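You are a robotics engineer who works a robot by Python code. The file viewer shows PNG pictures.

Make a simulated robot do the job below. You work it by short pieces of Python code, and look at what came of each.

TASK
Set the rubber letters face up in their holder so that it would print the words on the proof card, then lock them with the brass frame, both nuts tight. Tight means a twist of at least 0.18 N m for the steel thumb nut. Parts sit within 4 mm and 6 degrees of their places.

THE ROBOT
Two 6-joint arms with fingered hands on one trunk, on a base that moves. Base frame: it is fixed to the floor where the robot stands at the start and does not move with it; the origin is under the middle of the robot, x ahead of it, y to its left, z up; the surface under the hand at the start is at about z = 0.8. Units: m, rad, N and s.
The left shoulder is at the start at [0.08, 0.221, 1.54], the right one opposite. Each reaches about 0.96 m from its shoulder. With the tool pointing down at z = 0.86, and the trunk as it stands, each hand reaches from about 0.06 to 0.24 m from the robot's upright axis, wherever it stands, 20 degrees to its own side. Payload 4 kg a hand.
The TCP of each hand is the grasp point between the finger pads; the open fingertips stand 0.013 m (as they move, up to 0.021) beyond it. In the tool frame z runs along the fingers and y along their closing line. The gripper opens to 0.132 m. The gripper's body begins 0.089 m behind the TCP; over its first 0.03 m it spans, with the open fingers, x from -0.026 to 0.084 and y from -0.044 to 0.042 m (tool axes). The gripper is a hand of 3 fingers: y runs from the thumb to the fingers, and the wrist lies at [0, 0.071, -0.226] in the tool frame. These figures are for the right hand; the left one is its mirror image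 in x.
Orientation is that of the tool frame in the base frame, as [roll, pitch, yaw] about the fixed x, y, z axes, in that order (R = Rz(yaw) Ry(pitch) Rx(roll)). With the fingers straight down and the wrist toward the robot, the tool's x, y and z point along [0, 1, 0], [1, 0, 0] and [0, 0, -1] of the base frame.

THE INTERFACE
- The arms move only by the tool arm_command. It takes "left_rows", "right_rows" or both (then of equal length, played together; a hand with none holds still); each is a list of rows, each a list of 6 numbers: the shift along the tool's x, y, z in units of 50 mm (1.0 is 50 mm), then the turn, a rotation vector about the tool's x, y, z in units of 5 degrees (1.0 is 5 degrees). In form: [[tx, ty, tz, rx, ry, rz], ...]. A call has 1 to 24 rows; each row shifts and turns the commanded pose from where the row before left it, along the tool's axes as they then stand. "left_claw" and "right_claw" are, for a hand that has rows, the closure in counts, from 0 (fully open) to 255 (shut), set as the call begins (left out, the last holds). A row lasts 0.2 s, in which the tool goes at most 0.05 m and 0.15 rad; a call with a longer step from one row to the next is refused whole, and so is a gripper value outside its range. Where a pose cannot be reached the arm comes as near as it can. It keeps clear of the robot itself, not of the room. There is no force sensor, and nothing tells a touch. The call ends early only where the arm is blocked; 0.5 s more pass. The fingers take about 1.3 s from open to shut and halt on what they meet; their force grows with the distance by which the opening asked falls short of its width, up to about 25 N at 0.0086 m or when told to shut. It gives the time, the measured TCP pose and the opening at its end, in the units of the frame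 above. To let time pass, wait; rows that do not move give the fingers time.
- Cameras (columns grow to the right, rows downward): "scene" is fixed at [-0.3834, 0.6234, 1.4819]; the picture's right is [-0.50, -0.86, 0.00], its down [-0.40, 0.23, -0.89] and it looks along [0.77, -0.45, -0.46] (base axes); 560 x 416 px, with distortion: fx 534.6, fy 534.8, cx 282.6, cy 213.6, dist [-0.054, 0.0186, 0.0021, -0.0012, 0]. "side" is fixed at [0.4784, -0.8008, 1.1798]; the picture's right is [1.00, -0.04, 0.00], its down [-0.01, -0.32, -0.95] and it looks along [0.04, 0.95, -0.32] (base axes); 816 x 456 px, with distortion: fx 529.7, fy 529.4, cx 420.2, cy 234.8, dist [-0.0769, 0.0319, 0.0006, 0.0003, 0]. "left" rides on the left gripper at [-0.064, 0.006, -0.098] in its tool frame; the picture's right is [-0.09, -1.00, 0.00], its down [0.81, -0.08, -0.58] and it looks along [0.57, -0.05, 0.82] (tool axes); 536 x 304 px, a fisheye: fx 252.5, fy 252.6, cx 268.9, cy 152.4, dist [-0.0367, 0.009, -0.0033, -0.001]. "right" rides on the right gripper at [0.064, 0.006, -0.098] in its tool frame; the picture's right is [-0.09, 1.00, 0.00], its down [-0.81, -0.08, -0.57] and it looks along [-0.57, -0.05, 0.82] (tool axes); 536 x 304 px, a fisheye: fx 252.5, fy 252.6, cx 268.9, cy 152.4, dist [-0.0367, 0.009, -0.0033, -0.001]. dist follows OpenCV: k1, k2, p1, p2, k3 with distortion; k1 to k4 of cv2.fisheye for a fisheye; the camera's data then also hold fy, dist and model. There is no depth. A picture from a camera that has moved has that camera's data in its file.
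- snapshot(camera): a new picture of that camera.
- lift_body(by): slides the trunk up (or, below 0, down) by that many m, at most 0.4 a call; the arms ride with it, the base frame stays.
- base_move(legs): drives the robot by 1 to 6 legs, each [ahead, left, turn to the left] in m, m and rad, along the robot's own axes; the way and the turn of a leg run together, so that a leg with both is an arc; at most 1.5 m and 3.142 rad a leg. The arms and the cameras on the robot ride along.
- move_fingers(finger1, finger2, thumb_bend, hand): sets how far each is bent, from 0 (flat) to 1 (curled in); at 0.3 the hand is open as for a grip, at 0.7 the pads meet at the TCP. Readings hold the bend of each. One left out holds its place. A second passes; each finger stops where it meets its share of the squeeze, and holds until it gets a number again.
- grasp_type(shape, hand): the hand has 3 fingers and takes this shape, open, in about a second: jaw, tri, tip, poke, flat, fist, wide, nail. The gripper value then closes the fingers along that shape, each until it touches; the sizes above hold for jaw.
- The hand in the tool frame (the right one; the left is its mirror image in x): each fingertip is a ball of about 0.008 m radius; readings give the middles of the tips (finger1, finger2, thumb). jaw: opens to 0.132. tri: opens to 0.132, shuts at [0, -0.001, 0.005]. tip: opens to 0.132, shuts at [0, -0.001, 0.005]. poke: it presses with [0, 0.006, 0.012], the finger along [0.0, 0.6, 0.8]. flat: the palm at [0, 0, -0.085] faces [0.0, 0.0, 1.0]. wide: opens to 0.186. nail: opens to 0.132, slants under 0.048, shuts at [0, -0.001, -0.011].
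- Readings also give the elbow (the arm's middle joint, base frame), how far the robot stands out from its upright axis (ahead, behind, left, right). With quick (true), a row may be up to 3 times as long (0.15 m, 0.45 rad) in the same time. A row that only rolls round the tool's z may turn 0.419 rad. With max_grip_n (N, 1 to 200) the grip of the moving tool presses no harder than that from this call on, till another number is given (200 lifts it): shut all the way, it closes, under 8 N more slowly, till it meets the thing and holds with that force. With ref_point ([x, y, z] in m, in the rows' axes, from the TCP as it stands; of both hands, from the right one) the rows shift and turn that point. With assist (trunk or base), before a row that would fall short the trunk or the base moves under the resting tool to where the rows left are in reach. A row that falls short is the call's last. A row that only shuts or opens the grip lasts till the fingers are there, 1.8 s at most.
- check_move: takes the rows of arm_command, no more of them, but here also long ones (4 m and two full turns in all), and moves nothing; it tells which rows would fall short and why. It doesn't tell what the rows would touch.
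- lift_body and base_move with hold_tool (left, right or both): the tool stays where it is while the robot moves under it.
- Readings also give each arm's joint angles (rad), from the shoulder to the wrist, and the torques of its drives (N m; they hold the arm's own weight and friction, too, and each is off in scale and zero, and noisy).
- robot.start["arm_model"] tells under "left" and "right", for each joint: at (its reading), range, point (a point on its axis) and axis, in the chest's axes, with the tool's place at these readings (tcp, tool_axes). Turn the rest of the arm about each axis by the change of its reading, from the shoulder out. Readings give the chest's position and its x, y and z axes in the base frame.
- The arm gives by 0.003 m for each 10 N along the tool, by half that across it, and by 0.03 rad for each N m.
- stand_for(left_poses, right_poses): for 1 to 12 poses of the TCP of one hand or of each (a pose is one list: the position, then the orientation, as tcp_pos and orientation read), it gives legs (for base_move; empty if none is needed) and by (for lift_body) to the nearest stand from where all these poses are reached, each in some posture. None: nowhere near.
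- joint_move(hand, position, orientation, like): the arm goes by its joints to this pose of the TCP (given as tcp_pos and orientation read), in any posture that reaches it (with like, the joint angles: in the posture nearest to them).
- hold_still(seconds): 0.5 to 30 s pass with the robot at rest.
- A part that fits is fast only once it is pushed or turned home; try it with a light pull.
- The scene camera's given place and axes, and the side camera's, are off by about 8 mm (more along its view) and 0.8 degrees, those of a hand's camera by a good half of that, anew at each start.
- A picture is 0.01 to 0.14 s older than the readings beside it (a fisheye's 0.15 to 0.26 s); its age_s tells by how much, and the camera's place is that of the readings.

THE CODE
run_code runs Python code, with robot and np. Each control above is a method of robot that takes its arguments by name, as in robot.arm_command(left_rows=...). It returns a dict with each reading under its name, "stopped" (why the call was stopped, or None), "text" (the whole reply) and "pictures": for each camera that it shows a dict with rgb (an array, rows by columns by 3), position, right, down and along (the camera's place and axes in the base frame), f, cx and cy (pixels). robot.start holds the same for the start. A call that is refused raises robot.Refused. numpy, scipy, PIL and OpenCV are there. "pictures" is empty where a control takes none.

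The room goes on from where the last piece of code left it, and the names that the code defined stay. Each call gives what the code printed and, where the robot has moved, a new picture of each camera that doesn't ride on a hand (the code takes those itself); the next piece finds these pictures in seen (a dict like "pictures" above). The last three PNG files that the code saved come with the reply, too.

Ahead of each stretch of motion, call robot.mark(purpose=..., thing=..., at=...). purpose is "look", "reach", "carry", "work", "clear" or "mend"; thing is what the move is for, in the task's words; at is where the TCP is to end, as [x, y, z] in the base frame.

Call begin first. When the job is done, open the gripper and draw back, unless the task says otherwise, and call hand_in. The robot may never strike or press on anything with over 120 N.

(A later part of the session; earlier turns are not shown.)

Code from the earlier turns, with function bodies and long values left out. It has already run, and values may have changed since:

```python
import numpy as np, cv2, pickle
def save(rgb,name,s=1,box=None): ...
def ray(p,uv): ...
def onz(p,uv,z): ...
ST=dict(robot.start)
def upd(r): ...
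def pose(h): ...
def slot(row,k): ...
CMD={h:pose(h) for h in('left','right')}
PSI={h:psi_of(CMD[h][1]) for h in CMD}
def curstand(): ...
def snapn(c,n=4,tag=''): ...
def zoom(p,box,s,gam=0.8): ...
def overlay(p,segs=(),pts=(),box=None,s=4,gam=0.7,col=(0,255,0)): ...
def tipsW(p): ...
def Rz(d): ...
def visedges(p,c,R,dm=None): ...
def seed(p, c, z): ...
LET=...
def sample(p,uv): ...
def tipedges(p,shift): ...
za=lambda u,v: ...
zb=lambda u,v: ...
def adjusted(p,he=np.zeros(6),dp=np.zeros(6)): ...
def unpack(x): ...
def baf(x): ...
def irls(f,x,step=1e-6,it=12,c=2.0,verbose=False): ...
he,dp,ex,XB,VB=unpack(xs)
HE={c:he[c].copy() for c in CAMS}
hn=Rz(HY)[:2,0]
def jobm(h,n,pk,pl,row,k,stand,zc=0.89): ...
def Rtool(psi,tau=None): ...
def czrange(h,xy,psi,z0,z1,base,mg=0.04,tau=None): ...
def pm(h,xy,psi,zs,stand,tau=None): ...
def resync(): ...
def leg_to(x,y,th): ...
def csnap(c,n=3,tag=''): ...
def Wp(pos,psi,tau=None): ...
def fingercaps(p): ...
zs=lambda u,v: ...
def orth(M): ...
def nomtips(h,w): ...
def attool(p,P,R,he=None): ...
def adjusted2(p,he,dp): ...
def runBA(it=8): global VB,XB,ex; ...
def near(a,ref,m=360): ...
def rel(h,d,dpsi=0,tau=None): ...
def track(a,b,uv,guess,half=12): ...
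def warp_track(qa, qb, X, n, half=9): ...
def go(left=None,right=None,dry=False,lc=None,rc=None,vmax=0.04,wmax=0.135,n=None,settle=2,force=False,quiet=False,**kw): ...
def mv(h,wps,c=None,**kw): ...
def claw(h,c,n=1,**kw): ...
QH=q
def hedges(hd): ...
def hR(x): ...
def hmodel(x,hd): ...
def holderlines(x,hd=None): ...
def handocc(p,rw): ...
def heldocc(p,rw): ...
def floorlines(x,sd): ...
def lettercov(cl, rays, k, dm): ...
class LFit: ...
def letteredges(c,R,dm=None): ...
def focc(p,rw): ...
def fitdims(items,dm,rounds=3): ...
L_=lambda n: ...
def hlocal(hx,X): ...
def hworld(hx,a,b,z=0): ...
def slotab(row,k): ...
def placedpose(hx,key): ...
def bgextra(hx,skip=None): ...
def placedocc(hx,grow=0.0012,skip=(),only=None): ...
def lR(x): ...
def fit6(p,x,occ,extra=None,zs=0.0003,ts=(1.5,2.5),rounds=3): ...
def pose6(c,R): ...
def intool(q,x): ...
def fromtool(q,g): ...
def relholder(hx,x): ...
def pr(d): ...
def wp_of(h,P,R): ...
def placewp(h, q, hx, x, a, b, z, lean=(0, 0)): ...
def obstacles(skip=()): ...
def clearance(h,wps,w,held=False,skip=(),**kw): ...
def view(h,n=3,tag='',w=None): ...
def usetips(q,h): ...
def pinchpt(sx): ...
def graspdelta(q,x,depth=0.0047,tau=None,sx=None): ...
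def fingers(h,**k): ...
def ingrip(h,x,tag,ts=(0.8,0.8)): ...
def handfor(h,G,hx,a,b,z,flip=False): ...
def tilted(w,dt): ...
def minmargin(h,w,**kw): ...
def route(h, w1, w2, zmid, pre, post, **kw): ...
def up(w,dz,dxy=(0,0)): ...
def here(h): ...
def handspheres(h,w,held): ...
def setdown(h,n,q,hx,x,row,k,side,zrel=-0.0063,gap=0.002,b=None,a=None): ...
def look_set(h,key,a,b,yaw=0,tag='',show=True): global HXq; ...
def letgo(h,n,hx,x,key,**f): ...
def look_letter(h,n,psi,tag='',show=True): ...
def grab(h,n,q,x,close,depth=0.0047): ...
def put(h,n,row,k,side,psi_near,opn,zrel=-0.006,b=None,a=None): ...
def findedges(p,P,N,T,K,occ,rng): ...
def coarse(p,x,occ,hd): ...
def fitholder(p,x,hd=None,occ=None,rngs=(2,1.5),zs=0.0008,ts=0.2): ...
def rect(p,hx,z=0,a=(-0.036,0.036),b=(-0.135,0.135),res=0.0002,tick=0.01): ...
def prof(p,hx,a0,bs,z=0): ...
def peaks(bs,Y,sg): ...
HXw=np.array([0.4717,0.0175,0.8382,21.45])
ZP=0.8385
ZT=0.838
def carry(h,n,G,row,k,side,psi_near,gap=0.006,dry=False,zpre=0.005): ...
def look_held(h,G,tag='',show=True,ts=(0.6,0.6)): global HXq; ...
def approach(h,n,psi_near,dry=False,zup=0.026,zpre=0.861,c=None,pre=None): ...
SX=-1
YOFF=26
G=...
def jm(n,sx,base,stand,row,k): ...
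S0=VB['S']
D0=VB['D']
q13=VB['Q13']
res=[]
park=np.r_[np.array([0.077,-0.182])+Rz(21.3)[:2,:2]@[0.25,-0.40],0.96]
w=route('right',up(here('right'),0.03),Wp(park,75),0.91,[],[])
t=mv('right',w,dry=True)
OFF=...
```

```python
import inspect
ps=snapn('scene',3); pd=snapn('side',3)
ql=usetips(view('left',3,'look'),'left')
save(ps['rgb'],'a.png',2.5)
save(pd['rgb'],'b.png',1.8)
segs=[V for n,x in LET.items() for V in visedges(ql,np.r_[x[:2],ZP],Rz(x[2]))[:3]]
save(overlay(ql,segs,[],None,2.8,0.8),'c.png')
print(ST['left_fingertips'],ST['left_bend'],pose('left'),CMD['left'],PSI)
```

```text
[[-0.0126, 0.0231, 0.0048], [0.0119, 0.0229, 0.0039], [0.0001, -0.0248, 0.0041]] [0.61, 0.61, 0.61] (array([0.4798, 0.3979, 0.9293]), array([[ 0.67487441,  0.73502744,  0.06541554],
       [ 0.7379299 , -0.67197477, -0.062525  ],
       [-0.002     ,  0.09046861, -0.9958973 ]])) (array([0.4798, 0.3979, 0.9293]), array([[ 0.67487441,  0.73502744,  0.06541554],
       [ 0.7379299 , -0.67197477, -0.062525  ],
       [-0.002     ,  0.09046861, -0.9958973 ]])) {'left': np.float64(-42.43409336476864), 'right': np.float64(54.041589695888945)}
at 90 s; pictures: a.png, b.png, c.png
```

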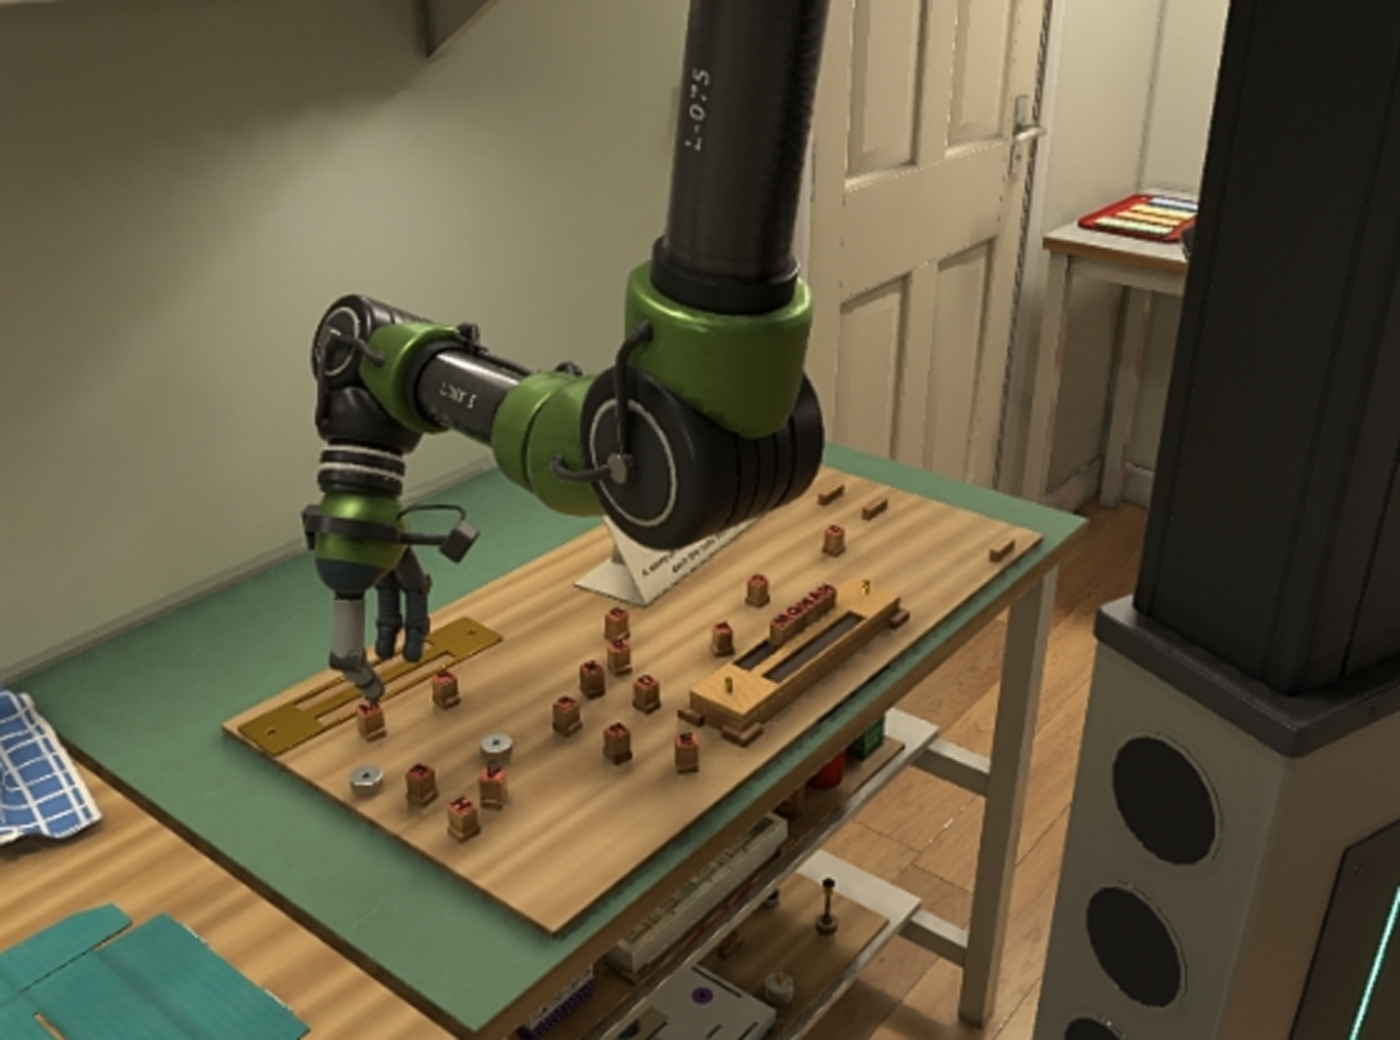

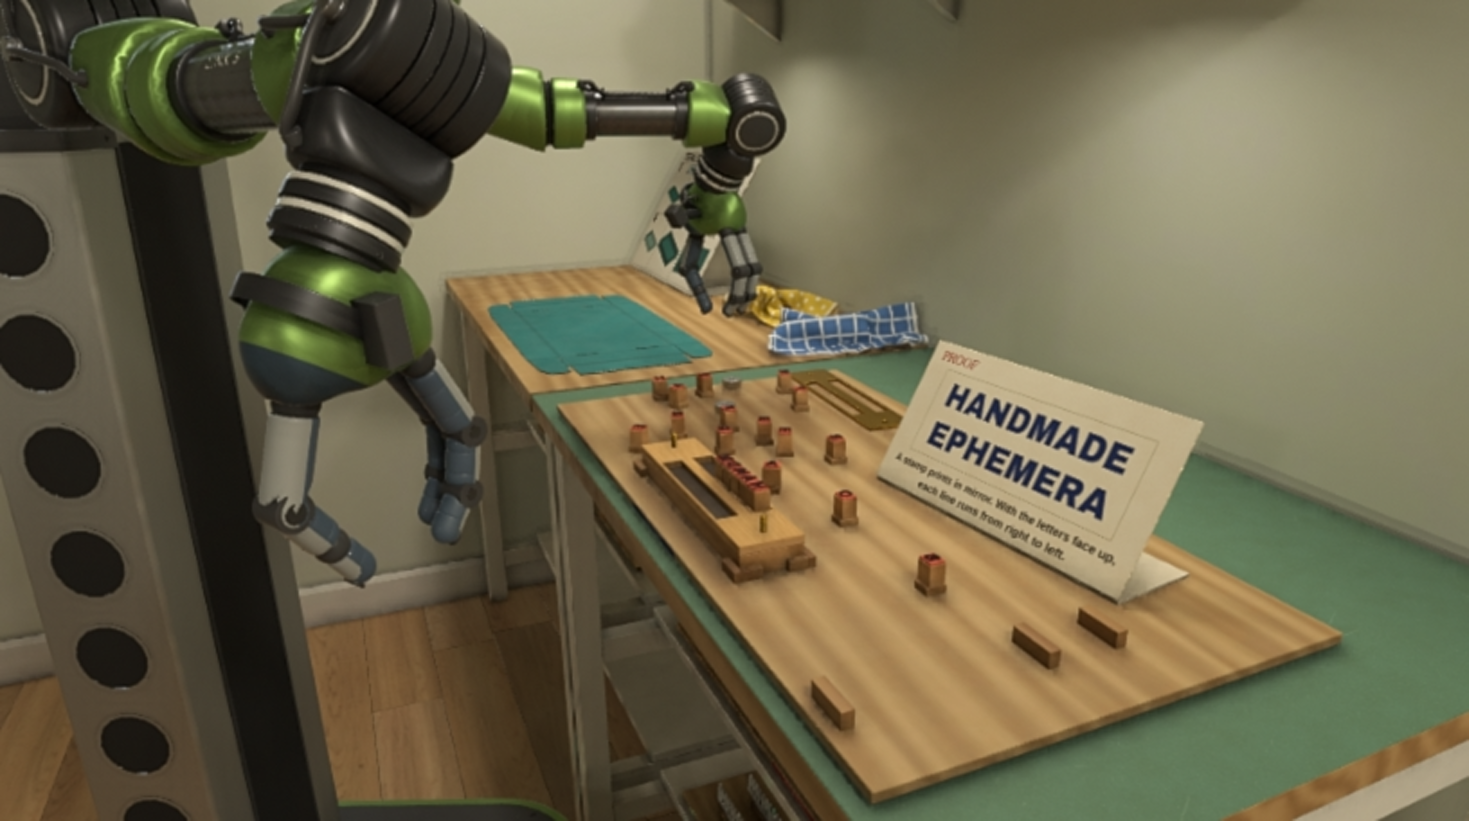

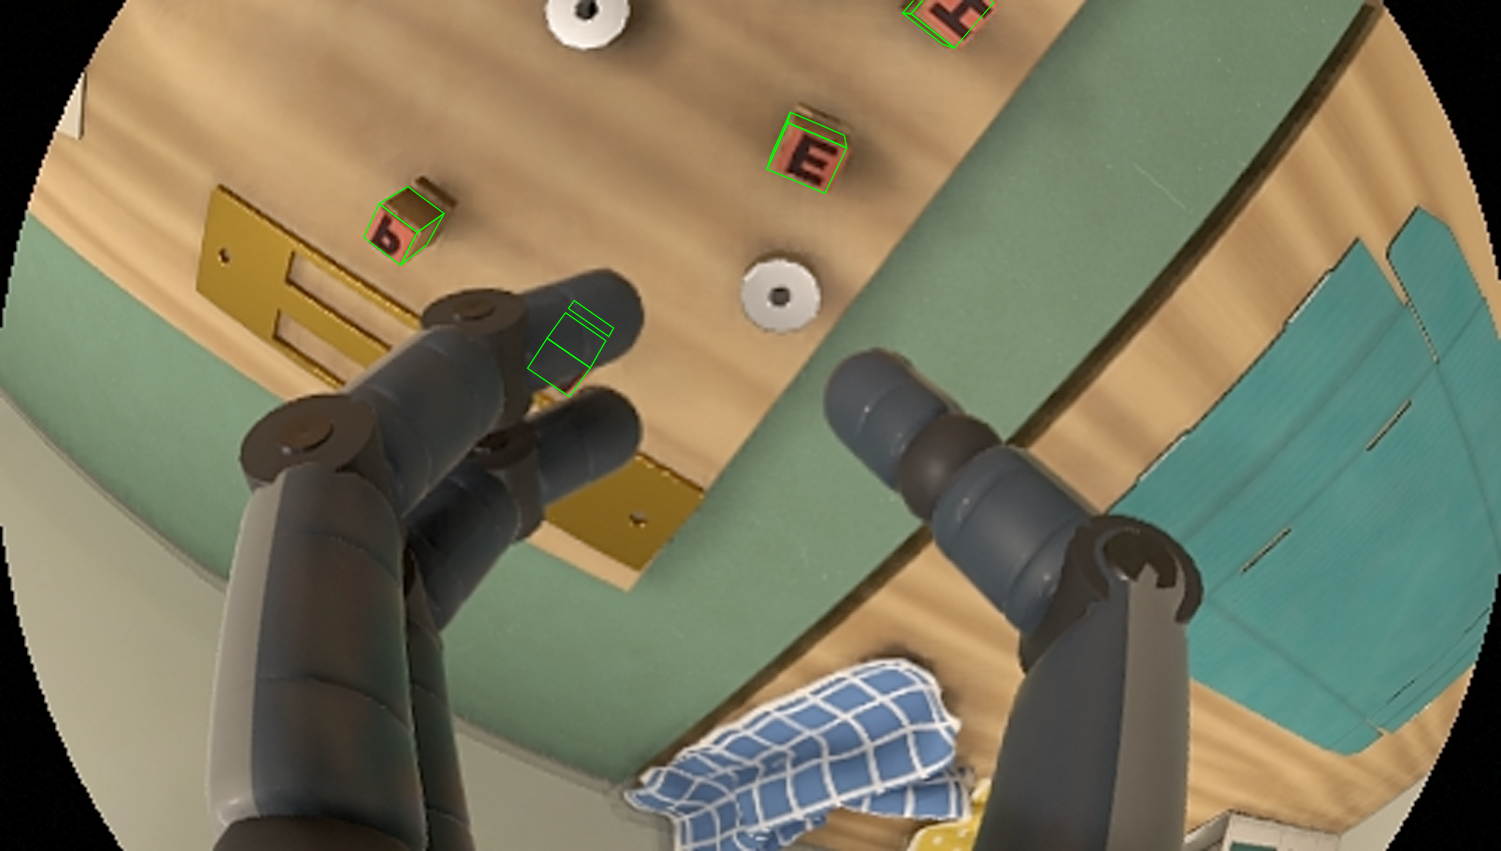

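```python
def tipcircles(q):
    out=[]
    for i,c in enumerate(tipsW(q)):
        r=0.00775 if i<2 else 0.0088; d=c-q['position']; d/=np.linalg.norm(d); u=np.cross(d,[1,0,0]); u/=np.linalg.norm(u); v=np.cross(d,u)
        t=np.linspace(0,2*np.pi,40); out.append(c+r*(np.outer(np.cos(t),u)+np.outer(np.sin(t),v)))
    return out
save(overlay(ql,tipcircles(ql),[],(170,60,370,200),7,0.6),'a.png')
print(HE)
LET['E4']=LET.pop('X1')
approach('left','A2',-16,dry=True)
```

```text
{'scene': array([-0.00647428,  0.00354938,  0.00508729, -0.00623948,  0.00038532, -0.00175616]), 'side': array([-0.002471  ,  0.00257904, -0.00305459, -0.00729659, -0.00047164, -0.00198453]), 'left': array([ 0.00070632, -0.00308252,  0.00077234,  0.00373991,  0.00012479, -0.00154333]), 'right': array([ 0.0008952 , -0.00159254,  0.0019816 ,  0.01053395,  0.00011416,  0.00149605])}
route margin 0.06 lean 4 bulge 0.015
left rows 6 least margin 0.072 joint 5 row 1 jump 0.18 end [ 0.14 -0.05  0.    1.4  -0.25 -1.91 -0.45] min q4 1.40
[('H2', 12.1, 59), ('A2', 15.1, 59), ('E3', 25.1, 59), ('n1', 28.7, 59)] every row is in reach
at 90 s; pictures: scene, side, a.png
```

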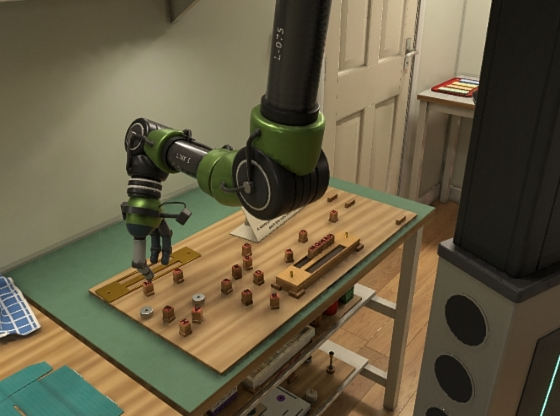

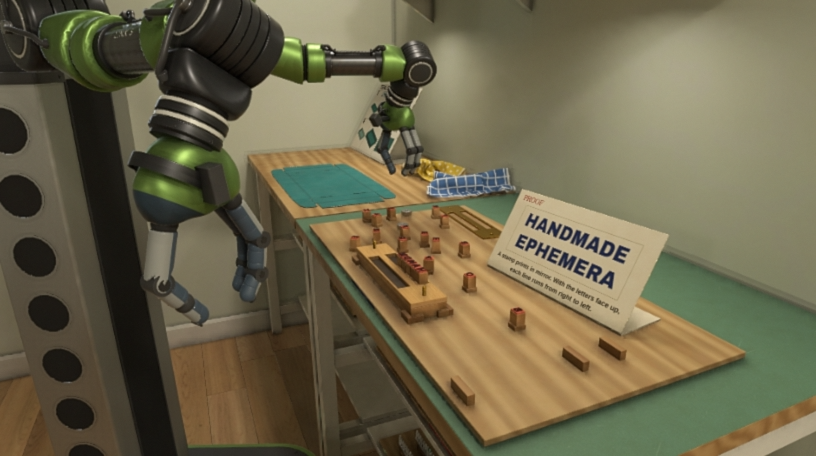

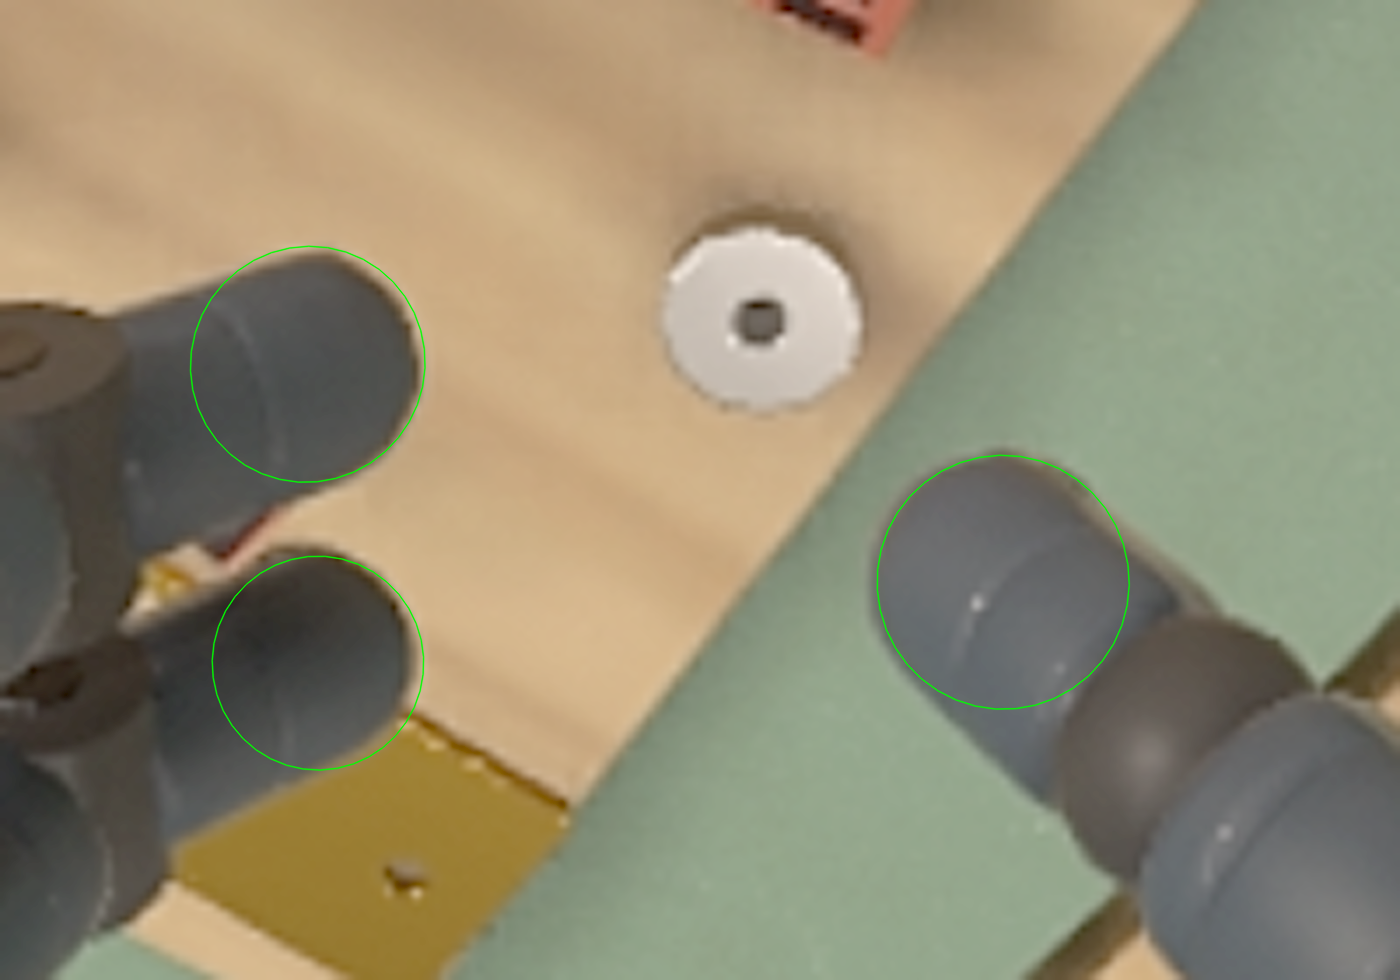

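```python
BY=lambda b:np.interp(b,[0,0.15,0.3,0.53,0.55,0.61,0.67,0.7],[0.11,0.094,0.074,0.035,0.032,0.023,0.013,0.008])
def tipsfor(h,f1,f2,th):
    s=1 if h=='right' else -1
    z=lambda b:np.interp(b,[0,0.15,0.3,0.7],[-0.013,-0.003,0.005,0.005])
    return [[0.012*s,BY(f1),z(f1)],[-0.012*s,BY(f2),z(f2)],[0,-BY(th)-0.001,z(th)-0.001]]
def clear_at(h,P,R,tips,skip=(),held=False):
    old=ST[h+'_fingertips']; ST[h+'_fingertips']=tips
    C,r=handspheres(h,0.03,held); ST[h+'_fingertips']=old
    X=P+C@R.T; out=[]
    for n,c,Ro,hs in obstacles(skip):
        d=np.linalg.norm(np.maximum(np.abs((X-c)@Ro)-hs,0),axis=1)-r; out.append((n,round(float(d.min())*1000,1),int(d.argmin())))
    return sorted(out,key=lambda x:x[1])[:3]
plan=[('A2',-16),('D2',43),('E2',31),('A1',-73),('R',31),('E3',57),('M2',41),('E4',-156),('H2',134),('P',39),('E1',-174)]
gone=[]
for n,ps_ in plan:
    x=LET[n]; psi=near(x[2]-SX*YOFF,ps_,180); R=Rtool(psi); P=np.r_[x[:2],ZT-0.0047]-R@pinchpt(SX)
    print(n,round(psi),'idle .55',clear_at('left',P,R,tipsfor('left',.615,.55,.615),skip=gone+[n]),' idle .2',clear_at('left',P,R,tipsfor('left',.615,.2,.615),skip=gone+[n]))
    gone.append(n)
```

```text
A2 -16 idle .55 [('H2', -0.4, 11), ('n1', 16.5, 1), ('E3', 20.6, 5)]  idle .2 [('H2', -0.4, 11), ('n1', 14.7, 5), ('E3', 41.9, 0)]
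D2 43 idle .55 [('holder', -3.6, 11), ('stud', 7.8, 12), ('E2', 8.1, 1)]  idle .2 [('holder', -3.6, 11), ('stud', 7.8, 12), ('E2', 8.1, 1)]
E2 31 idle .55 [('E4', 26.5, 0), ('F', 34.8, 10), ('holder', 37.8, 12)]  idle .2 [('E4', 26.5, 0), ('F', 34.8, 10), ('holder', 37.8, 12)]
A1 -73 idle .55 [('holder', 26.4, 0), ((0, 3), 28.6, 2), ((0, 4), 29.5, 2)]  idle .2 [('O', 4.1, 5), ('holder', 26.4, 0), ((0, 3), 28.6, 2)]
R 31 idle .55 [('E1', 10.9, 11), ('F', 14.5, 2), ('n1', 36.9, 7)]  idle .2 [('E1', 10.9, 11), ('n1', 11.6, 5), ('F', 14.5, 2)]
E3 57 idle .55 [('n2', 3.2, 0), ('H2', 13.1, 11), ('n1', 42.8, 11)]  idle .2 [('n2', 3.2, 0), ('H2', 13.1, 11), ('n1', 42.8, 11)]
M2 41 idle .55 [('n2', 32.5, 11), ('n1', 41.6, 12), ('P', 49.1, 11)]  idle .2 [('n2', 32.5, 11), ('n1', 41.6, 12), ('P', 49.1, 11)]
E4 -156 idle .55 [('X2', 17.6, 11), ('holder', 48.9, 7), ('stud', 74.3, 3)]  idle .2 [('holder', 6.3, 5), ('X2', 17.6, 11), ('stud', 36.0, 5)]
H2 134 idle .55 [('n1', 36.4, 12), ('F', 79.7, 12), ('n2', 80.5, 11)]  idle .2 [('n1', 36.4, 12), ('F', 79.7, 12), ('n2', 80.5, 11)]
P 39 idle .55 [('n1', 34.5, 12), ('F', 46.3, 12), ('n2', 90.6, 5)]  idle .2 [('n1', 34.5, 12), ('F', 46.3, 12), ('n2', 99.3, 10)]
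E1 -174 idle .55 [('holder', 32.2, 11), ('stud', 48.1, 12), ('F', 57.2, 12)]  idle .2 [('holder', 32.2, 11), ('stud', 48.1, 12), ('F', 57.2, 12)]
at 90 s; pictures: none, as the robot has not moved
```

```python
st=curstand()
def opt(n,sx,ps_,tau,tips,gone):
    x=LET[n]; psi=near(x[2]-sx*YOFF,ps_,180); R=Rtool(psi,tau); P=np.r_[x[:2],ZT-0.0047]-R@pinchpt(sx)
    print(n,'sx',sx,'psi',round(psi),'tau',tau,'margin %.3f'%pm('left',P[:2],psi,(0.838,0.875),st,tau),clear_at('left',P,R,tips,skip=gone+[n]))
for tau in (5,2,0):
    opt('A2',-1,-16,tau,tipsfor('left',.63,.55,.645),[])
    opt('A2',1,-68,tau,tipsfor('left',.55,.63,.645),[])
for tau in (5,2,0):
    opt('D2',-1,43,tau,tipsfor('left',.63,.55,.645),['A2'])
    opt('D2',1,-9,tau,tipsfor('left',.55,.63,.63),['A2'])
for k in (5,6,7):
    a,b=slotab(0,k); xy=hworld(HXw,a,b,0)[:2]
    print(k,[ (psi,tau,round(pm('left',xy,psi,(0.838,0.89),st,tau),3)) for psi in(-132.6,-184.6) for tau in (0,2,5)])
def caplines(q):
    out=[]
    for a,b,r in fingercaps(q):
        d=(a+b)/2-q['position']; u=np.cross(d,b-a); u/=np.linalg.norm(u); out+=[[a+u*r,b+u*r],[a-u*r,b-u*r]]
    return out
pda=adjusted(snapn('side',8),HE['side'])
qq=dict(ql); 
save(np.hstack([overlay(ql,tipcircles(ql)+caplines(ql),[],(100,60,440,300),3,0.6),cv2.resize(zoom(pda,(365,115,435,185),10,0.6),(720,720))]),'a.png')
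```

```text
A2 sx -1 psi -16 tau 5 margin 0.051 [('H2', 0.7, 11), ('n1', 17.1, 5), ('E3', 20.6, 5)]
A2 sx 1 psi -68 tau 5 margin 0.383 [('H2', -6.8, 11), ('n1', 25.6, 6), ('E3', 36.6, 11)]
A2 sx -1 psi -16 tau 2 margin 0.011 [('H2', 1.4, 11), ('n1', 15.2, 2), ('E3', 20.7, 5)]
A2 sx 1 psi -68 tau 2 margin 0.349 [('H2', -5.2, 11), ('n1', 24.5, 7), ('E3', 36.8, 11)]
A2 sx -1 psi -16 tau 0 margin -0.014 [('H2', 2.0, 11), ('n1', 13.9, 2), ('E3', 20.7, 5)]
A2 sx 1 psi -68 tau 0 margin 0.326 [('H2', -4.1, 11), ('n1', 23.6, 7), ('E3', 36.9, 11)]
D2 sx -1 psi 43 tau 5 margin 0.244 [('holder', 0.6, 11), ('E2', 8.7, 2), ('stud', 10.4, 12)]
D2 sx 1 psi -9 tau 5 margin 0.032 [('holder', 15.6, 11), ('E2', 15.9, 6), ('E4', 17.8, 2)]
D2 sx -1 psi 43 tau 2 margin 0.212 [('holder', 1.6, 11), ('E2', 6.7, 2), ('stud', 13.2, 12)]
D2 sx 1 psi -9 tau 2 margin 0.000 [('E2', 15.4, 6), ('E4', 15.7, 2), ('holder', 15.8, 11)]
D2 sx -1 psi 43 tau 0 margin 0.192 [('holder', 2.3, 11), ('E2', 5.4, 2), ('stud', 15.1, 12)]
D2 sx 1 psi -9 tau 0 margin -0.018 [('E4', 14.4, 2), ('E2', 15.0, 7), ('holder', 15.9, 11)]
5 [(-132.6, 0, np.float64(0.357)), (-132.6, 2, np.float64(0.364)), (-132.6, 5, np.float64(0.371)), (-184.6, 0, np.float64(0.457)), (-184.6, 2, np.float64(0.452)), (-184.6, 5, np.float64(0.443))]
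6 [(-132.6, 0, np.float64(0.39)), (-132.6, 2, np.float64(0.395)), (-132.6, 5, np.float64(0.402)), (-184.6, 0, np.float64(0.481)), (-184.6, 2, np.float64(0.476)), (-184.6, 5, np.float64(0.467))]
7 [(-132.6, 0, np.float64(0.419)), (-132.6, 2, np.float64(0.424)), (-132.6, 5, np.float64(0.43)), (-184.6, 0, np.float64(0.502)), (-184.6, 2, np.float64(0.498)), (-184.6, 5, np.float64(0.49))]
at 90 s; pictures: a.png
```

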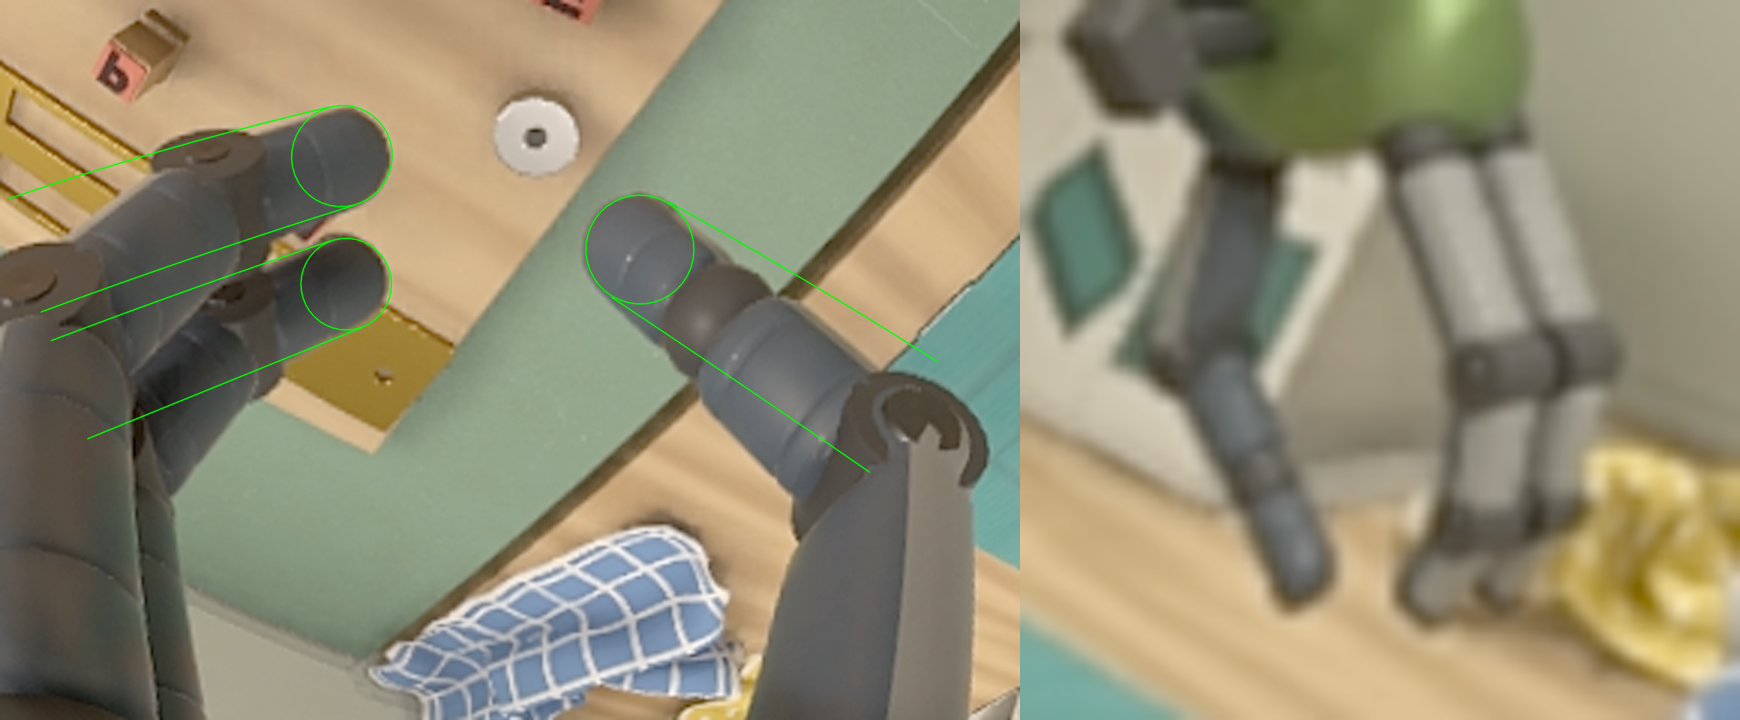

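```python
def handspheres(h,w,held):
    s=1 if h=='right' else -1; S=[]; T=np.array(ST[h+'_fingertips'])
    for x,y,z in T[:2]:
        k=np.interp(y,[0.012,0.04,0.074,0.11],[0.74,0.5,-0.05,-0.6]); kz=np.sqrt(1-k*k)
        S+=[((x,y,z),0.008),((x,y+0.010*k,z-0.010*kz),0.008),((x,y+0.022*k,z-0.022*kz),0.0105),((x,np.interp(y,[0.012,0.074,0.11],[0.043,0.06,0.07]),-0.04),0.013),((x,0.035,-0.07),0.012)]
    y=T[2][1]; S+=[((0,y,0.004),0.009),((0,y-0.0077,-0.0052),0.009),((0,y*0.6-0.036,-0.032),0.014),((0,-0.035,-0.07),0.012)]
    S+=[((0,0,-0.125),0.047),((s*0.072,0.006,-0.108),0.025),((0,0.035,-0.18),0.045),((0,0.071,-0.226),0.05)]
    if held: S+=[(G[0]+G[1]@[x,y,-0.025],0.003) for x in(-.0063,.0063) for y in(-.0056,.0056)]
    return np.array([c for c,r in S]),np.array([r for c,r in S])
def approach(h,n,psi_near,dry=False,zup=0.026,zpre=0.861,c=None,pre=None,**kw):
    x=LET[n]; psi=near(x[2]-SX*YOFF,psi_near,180); R=Rtool(psi)
    P=np.r_[x[:2],ZT-0.0047]-R@pinchpt(SX)-OFF[h]; P[2]=zpre-OFF[h][2]
    wf=Wp(P,psi)
    w=route(h,up(here(h),zup),up(wf,0.012),0.88,[],[wf]) if zup else [tilted(up(wf,0.022),3),wf]
    cl=clearance(h,w,0.028); t=mv(h,w,dry=True); print(cl,t)
    if dry or 'fall short' in t or cl[0][1]<0: return False,None,None
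    robot.mark(purpose='reach',thing='rubber letter '+n[0],at=P.round(4).tolist())
    mv(h,w,settle=0 if pre else 3,c=c,**kw)
    if pre: fingers(h,**pre)
    return look_letter(h,n,psi+SX*YOFF,'pre'+n)
h='left'
good,q,x=approach(h,'A2',-16,zup=0,pre=dict(finger1=0.63,finger2=0.55,thumb_bend=0.64),max_grip_n=9)
print(good)
```

```text
left rows 6 least margin 0.066 joint 5 row 3 jump 0.14 end [ 0.14 -0.05  0.    1.4  -0.25 -1.91 -0.45] min q4 1.40
[('H2', 12.1, 59), ('A2', 15.1, 59), ('E3', 25.1, 59), ('n1', 28.7, 59)] every row is in reach
left t 91.7 at [0.4299 0.3448 0.862 ] err mm [ 1.6 -0.5  1. ] deg [0.15 0.12 0.14] w 0.0305 cz 1.5781
fingers t 92.5 [[-0.0122, 0.0202, 0.005], [0.0117, 0.0328, 0.0053], [-0.0006, -0.0193, 0.0042]] [0.63, 0.55, 0.64] None
A2 [  0.4272   0.3402   0.8385 -39.3206] res 2.38 vs map mm [-0.2  1.1] 2.7 delta [ -1.2   1.4 -23.7] 2.6
True
at 93 s; pictures: scene, side, a.png
```

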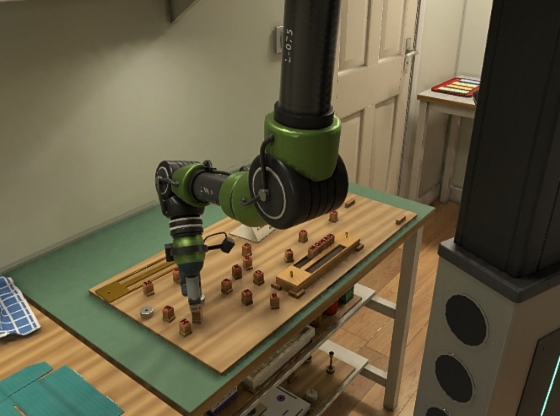

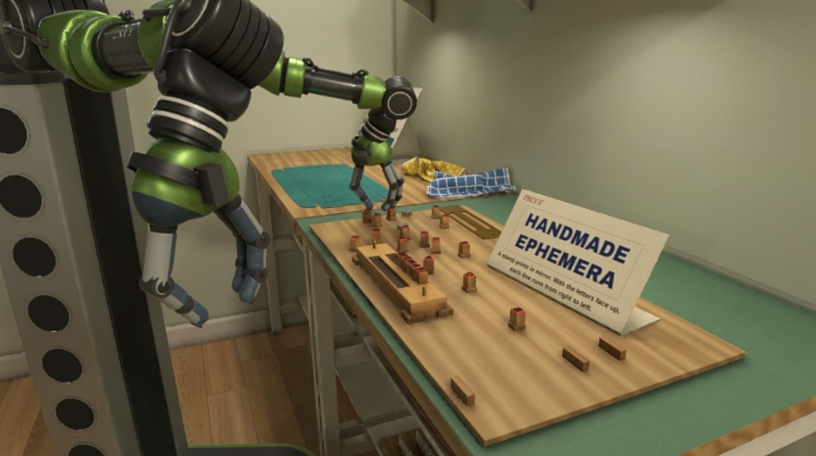

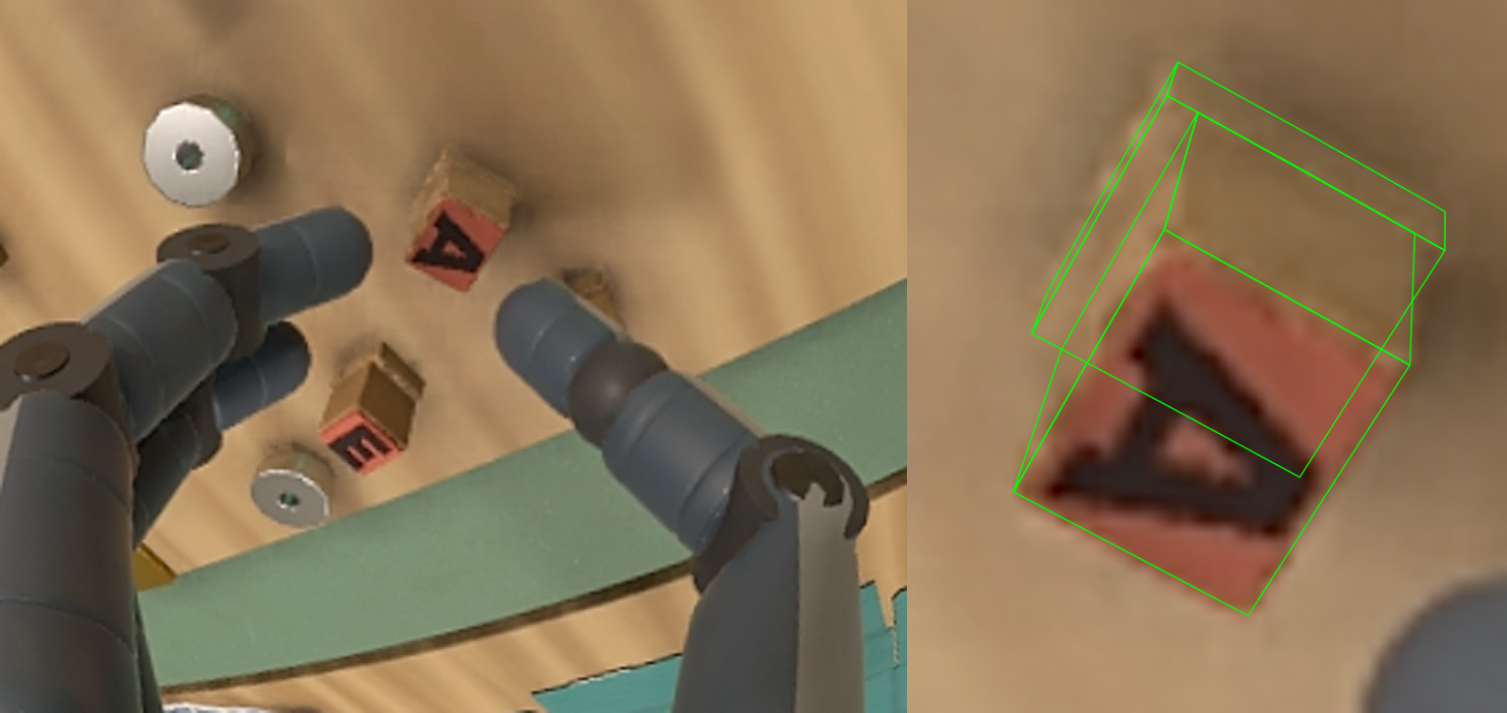

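```python
d,dp_=graspdelta(q,x); R=Rtool(PSI[h]+dp_)
print(clear_at(h,q['tcp']+d,R,ST[h+'_fingertips']))
LCLOSE=dict(finger1=0.682,thumb_bend=0.682)
G=grab(h,'A2',q,x,LCLOSE)
```

```text
[('H2', 3.0, 11), ('A2', 3.7, 0), ('n1', 14.7, 2)]
left t 93.6 at [0.4283 0.3462 0.8376] err mm [ 1.2 -0.5  0.3] deg [0.01 0.27 0.1 ] w 0.0252 cz 1.5777
before closing [-1.  -0.5 -0.2] 0.8386 2.61
fingers t 94.9 [[-0.0125, 0.0134, 0.0056], [0.0117, 0.0328, 0.0053], [0.0002, -0.0133, 0.0035]] [0.67, 0.55, 0.68] None
grip [-6.82 -0.44 -1.11] yaw in hand -30.5 lean [ 0.1 -3.3] 2.63
at 95 s; pictures: scene, side, b.png
```

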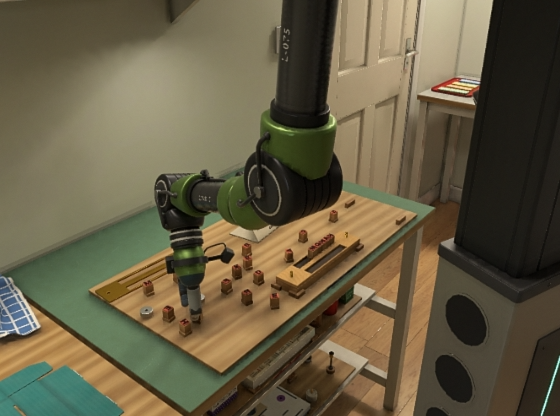

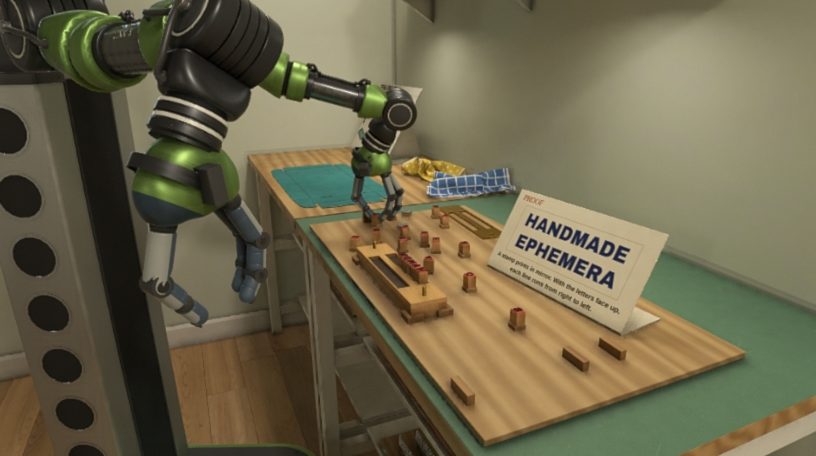

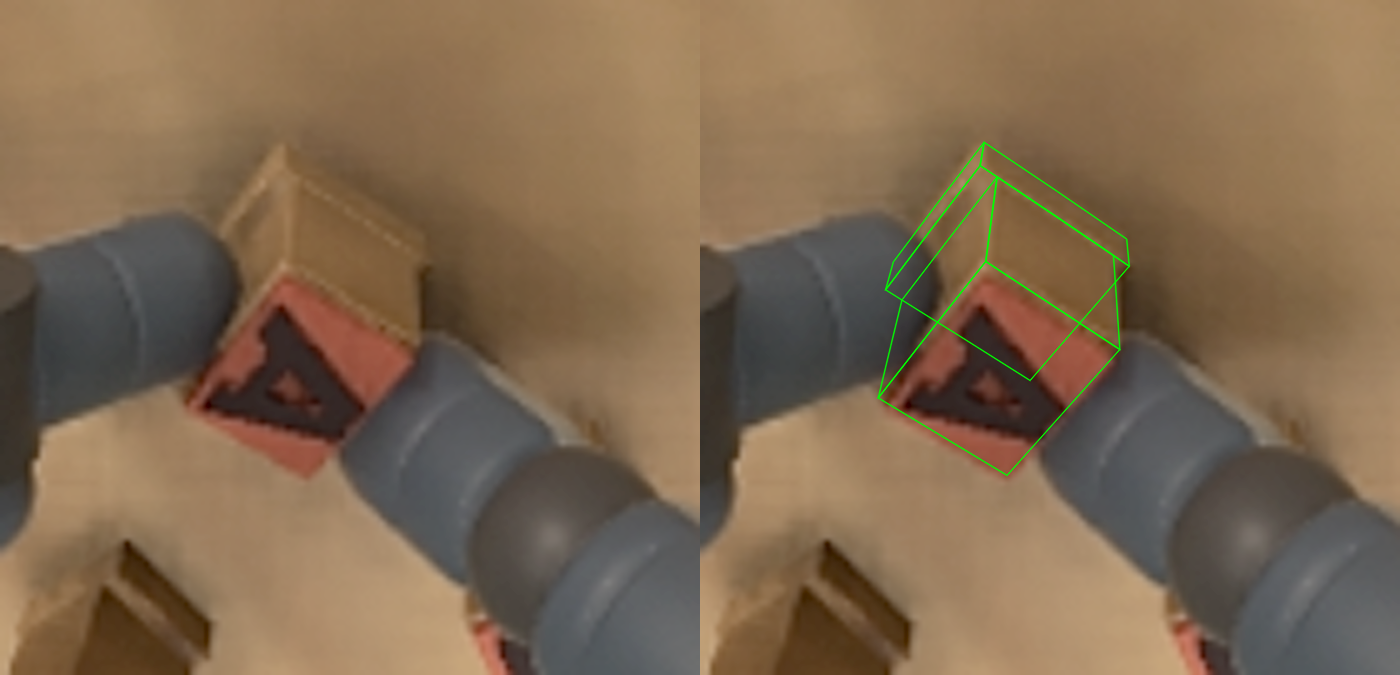

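```python
w=carry(h,'A2',G,0,5,1,-132.6)
if 'A2' not in LET:
    q,hx,x=look_held(h,G,'placeA2')
    save(zoom(q,(0,0,536,304),2.7),'c.png')
```

```text
route margin 0.06 lean 4 bulge 0.000
left rows 18 least margin 0.065 joint 5 row 1 jump 0.09 end [-0.74  0.12  0.    1.23 -0.67 -1.42 -1.36] min q4 1.23
[('holder', 4.7, 59), ((0, 4), 6.5, 59), ((0, 3), 6.7, 59), ('H2', 7.3, 0)] every row is in reach
left t 100.0 at [0.4807 0.0476 0.8692] err mm [ 2.  -2.3 -0.8] deg [ 0.03 -0.03 -0.05] w 0.0128 cz 1.5768
holder [ 0.4711  0.0179  0.8389 21.4911 -0.0013  0.0153] 72 0.13
pred {'top': [16.66, 31.34, 31.82], 'foot': [16.67, 31.34, 3.72], 'yaw': -0.1, 'lean': [-0.0, -0.0]}
fit  {'top': [15.32, 30.47, 31.99], 'foot': [16.21, 30.55, 3.9], 'yaw': 1.0, 'lean': [-1.8, -0.2]} 2.76
at 100 s; pictures: scene, side, a.png, c.png
```

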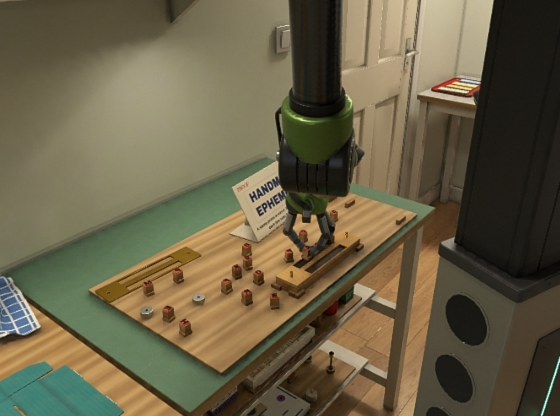

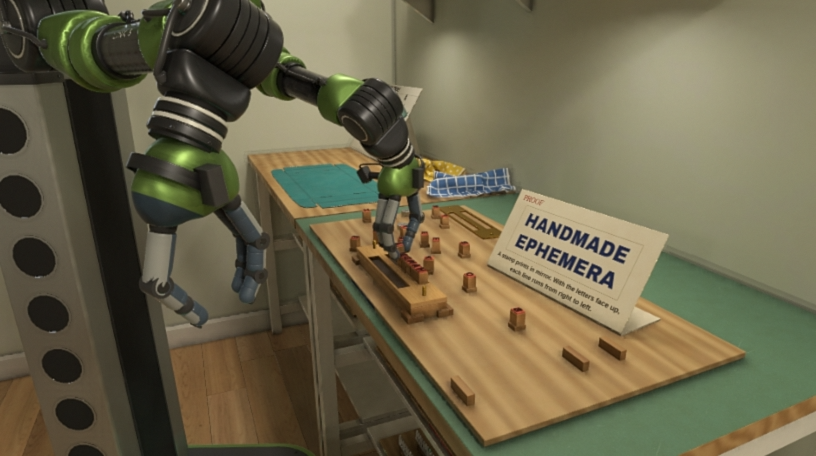

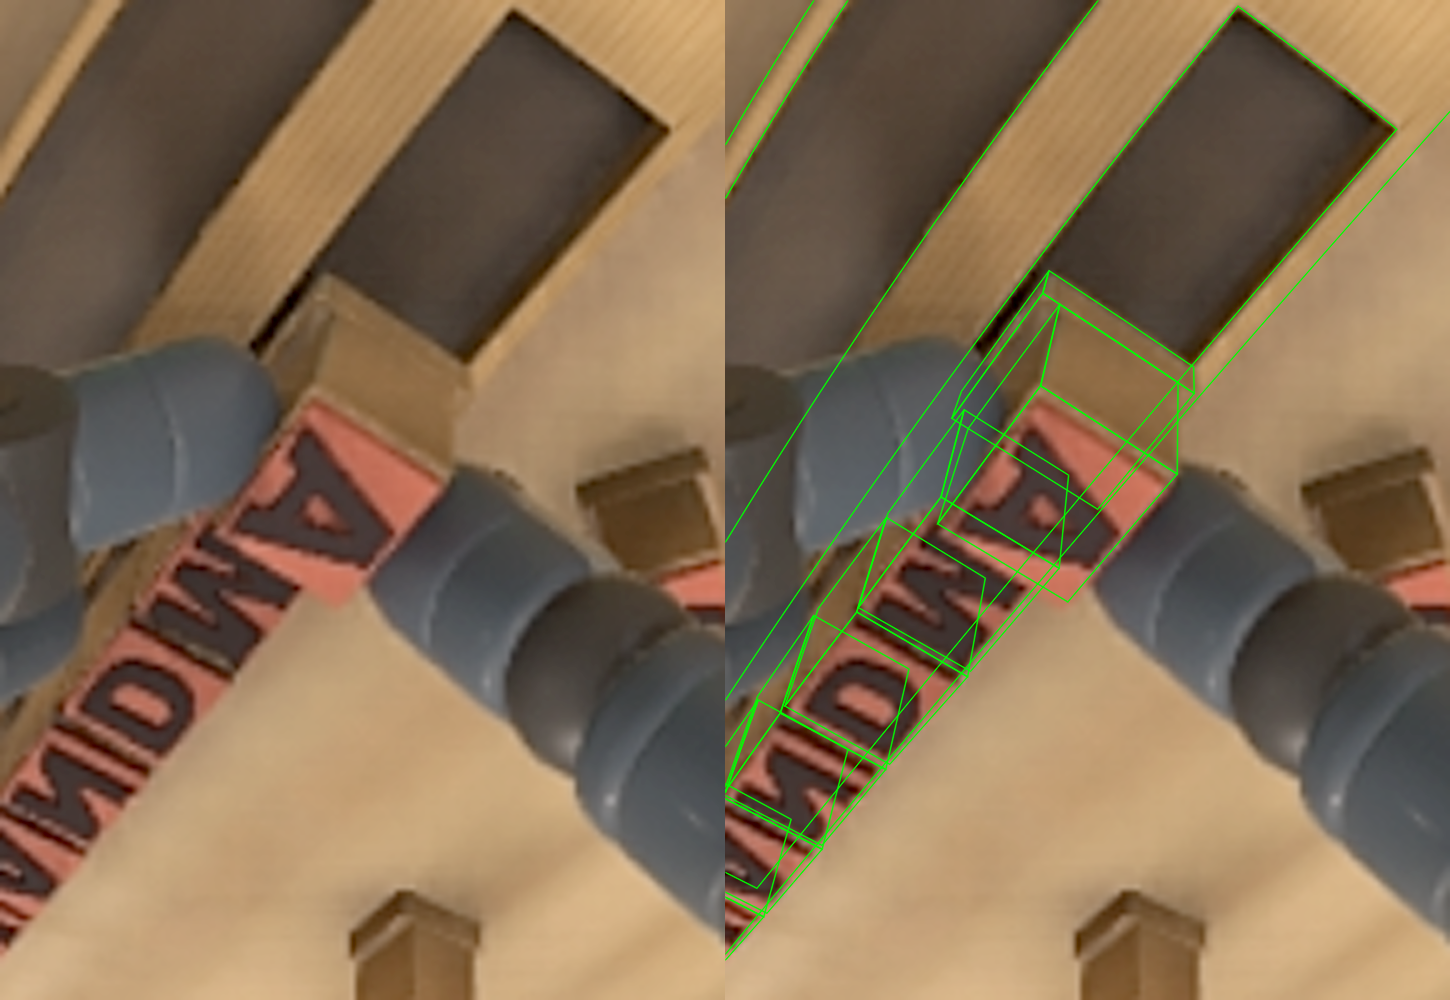

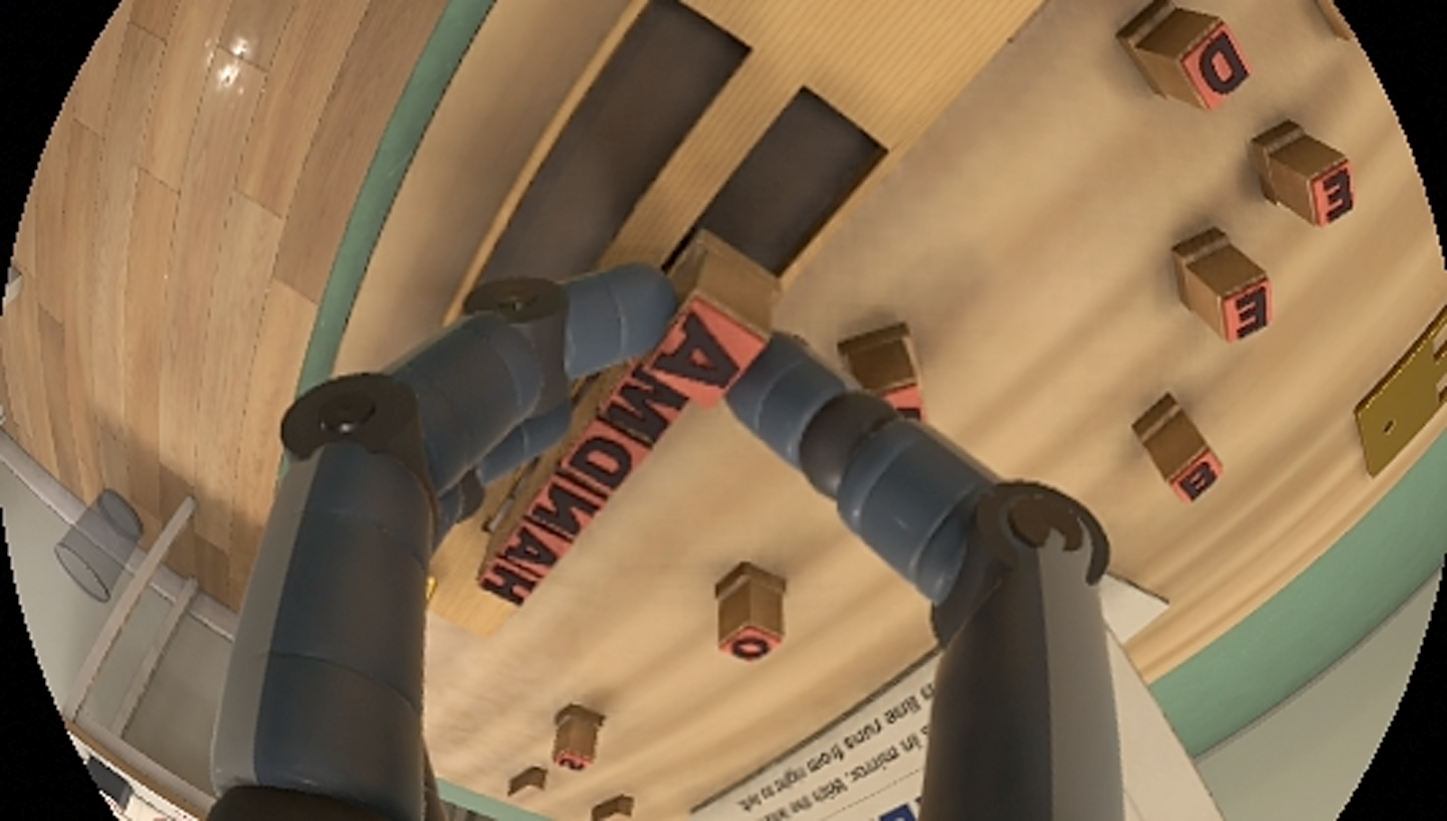

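```python
ok,q,hx,x=setdown(h,'A2',q,hx,x,0,5,1,-0.0063,b=slotab(0,5)[1])
print(ST['left_fingertips'])
```

```text
left t 101.6 at [0.4827 0.0446 0.8596] err mm [ 2.2 -2.3 -0.1] deg [0.04 0.01 0.03] w 0.0128 cz 1.5768
holder [ 0.4713  0.0163  0.8391 21.422   0.0121  0.0335] 71 0.2
pred {'top': [16.46, 28.04, 21.64], 'foot': [16.46, 28.04, -6.46], 'yaw': 0.1, 'lean': [-0.0, 0.0]}
fit  {'top': [16.48, 28.15, 21.96], 'foot': [17.02, 28.11, -6.13], 'yaw': 2.0, 'lean': [-1.1, 0.1]} 2.89
target 16.0 27.0 OK
[[-0.012, 0.0141, 0.0052], [0.0117, 0.0328, 0.0053], [-0.0001, -0.0125, 0.0049]]
at 102 s; pictures: scene, side, a.png
```

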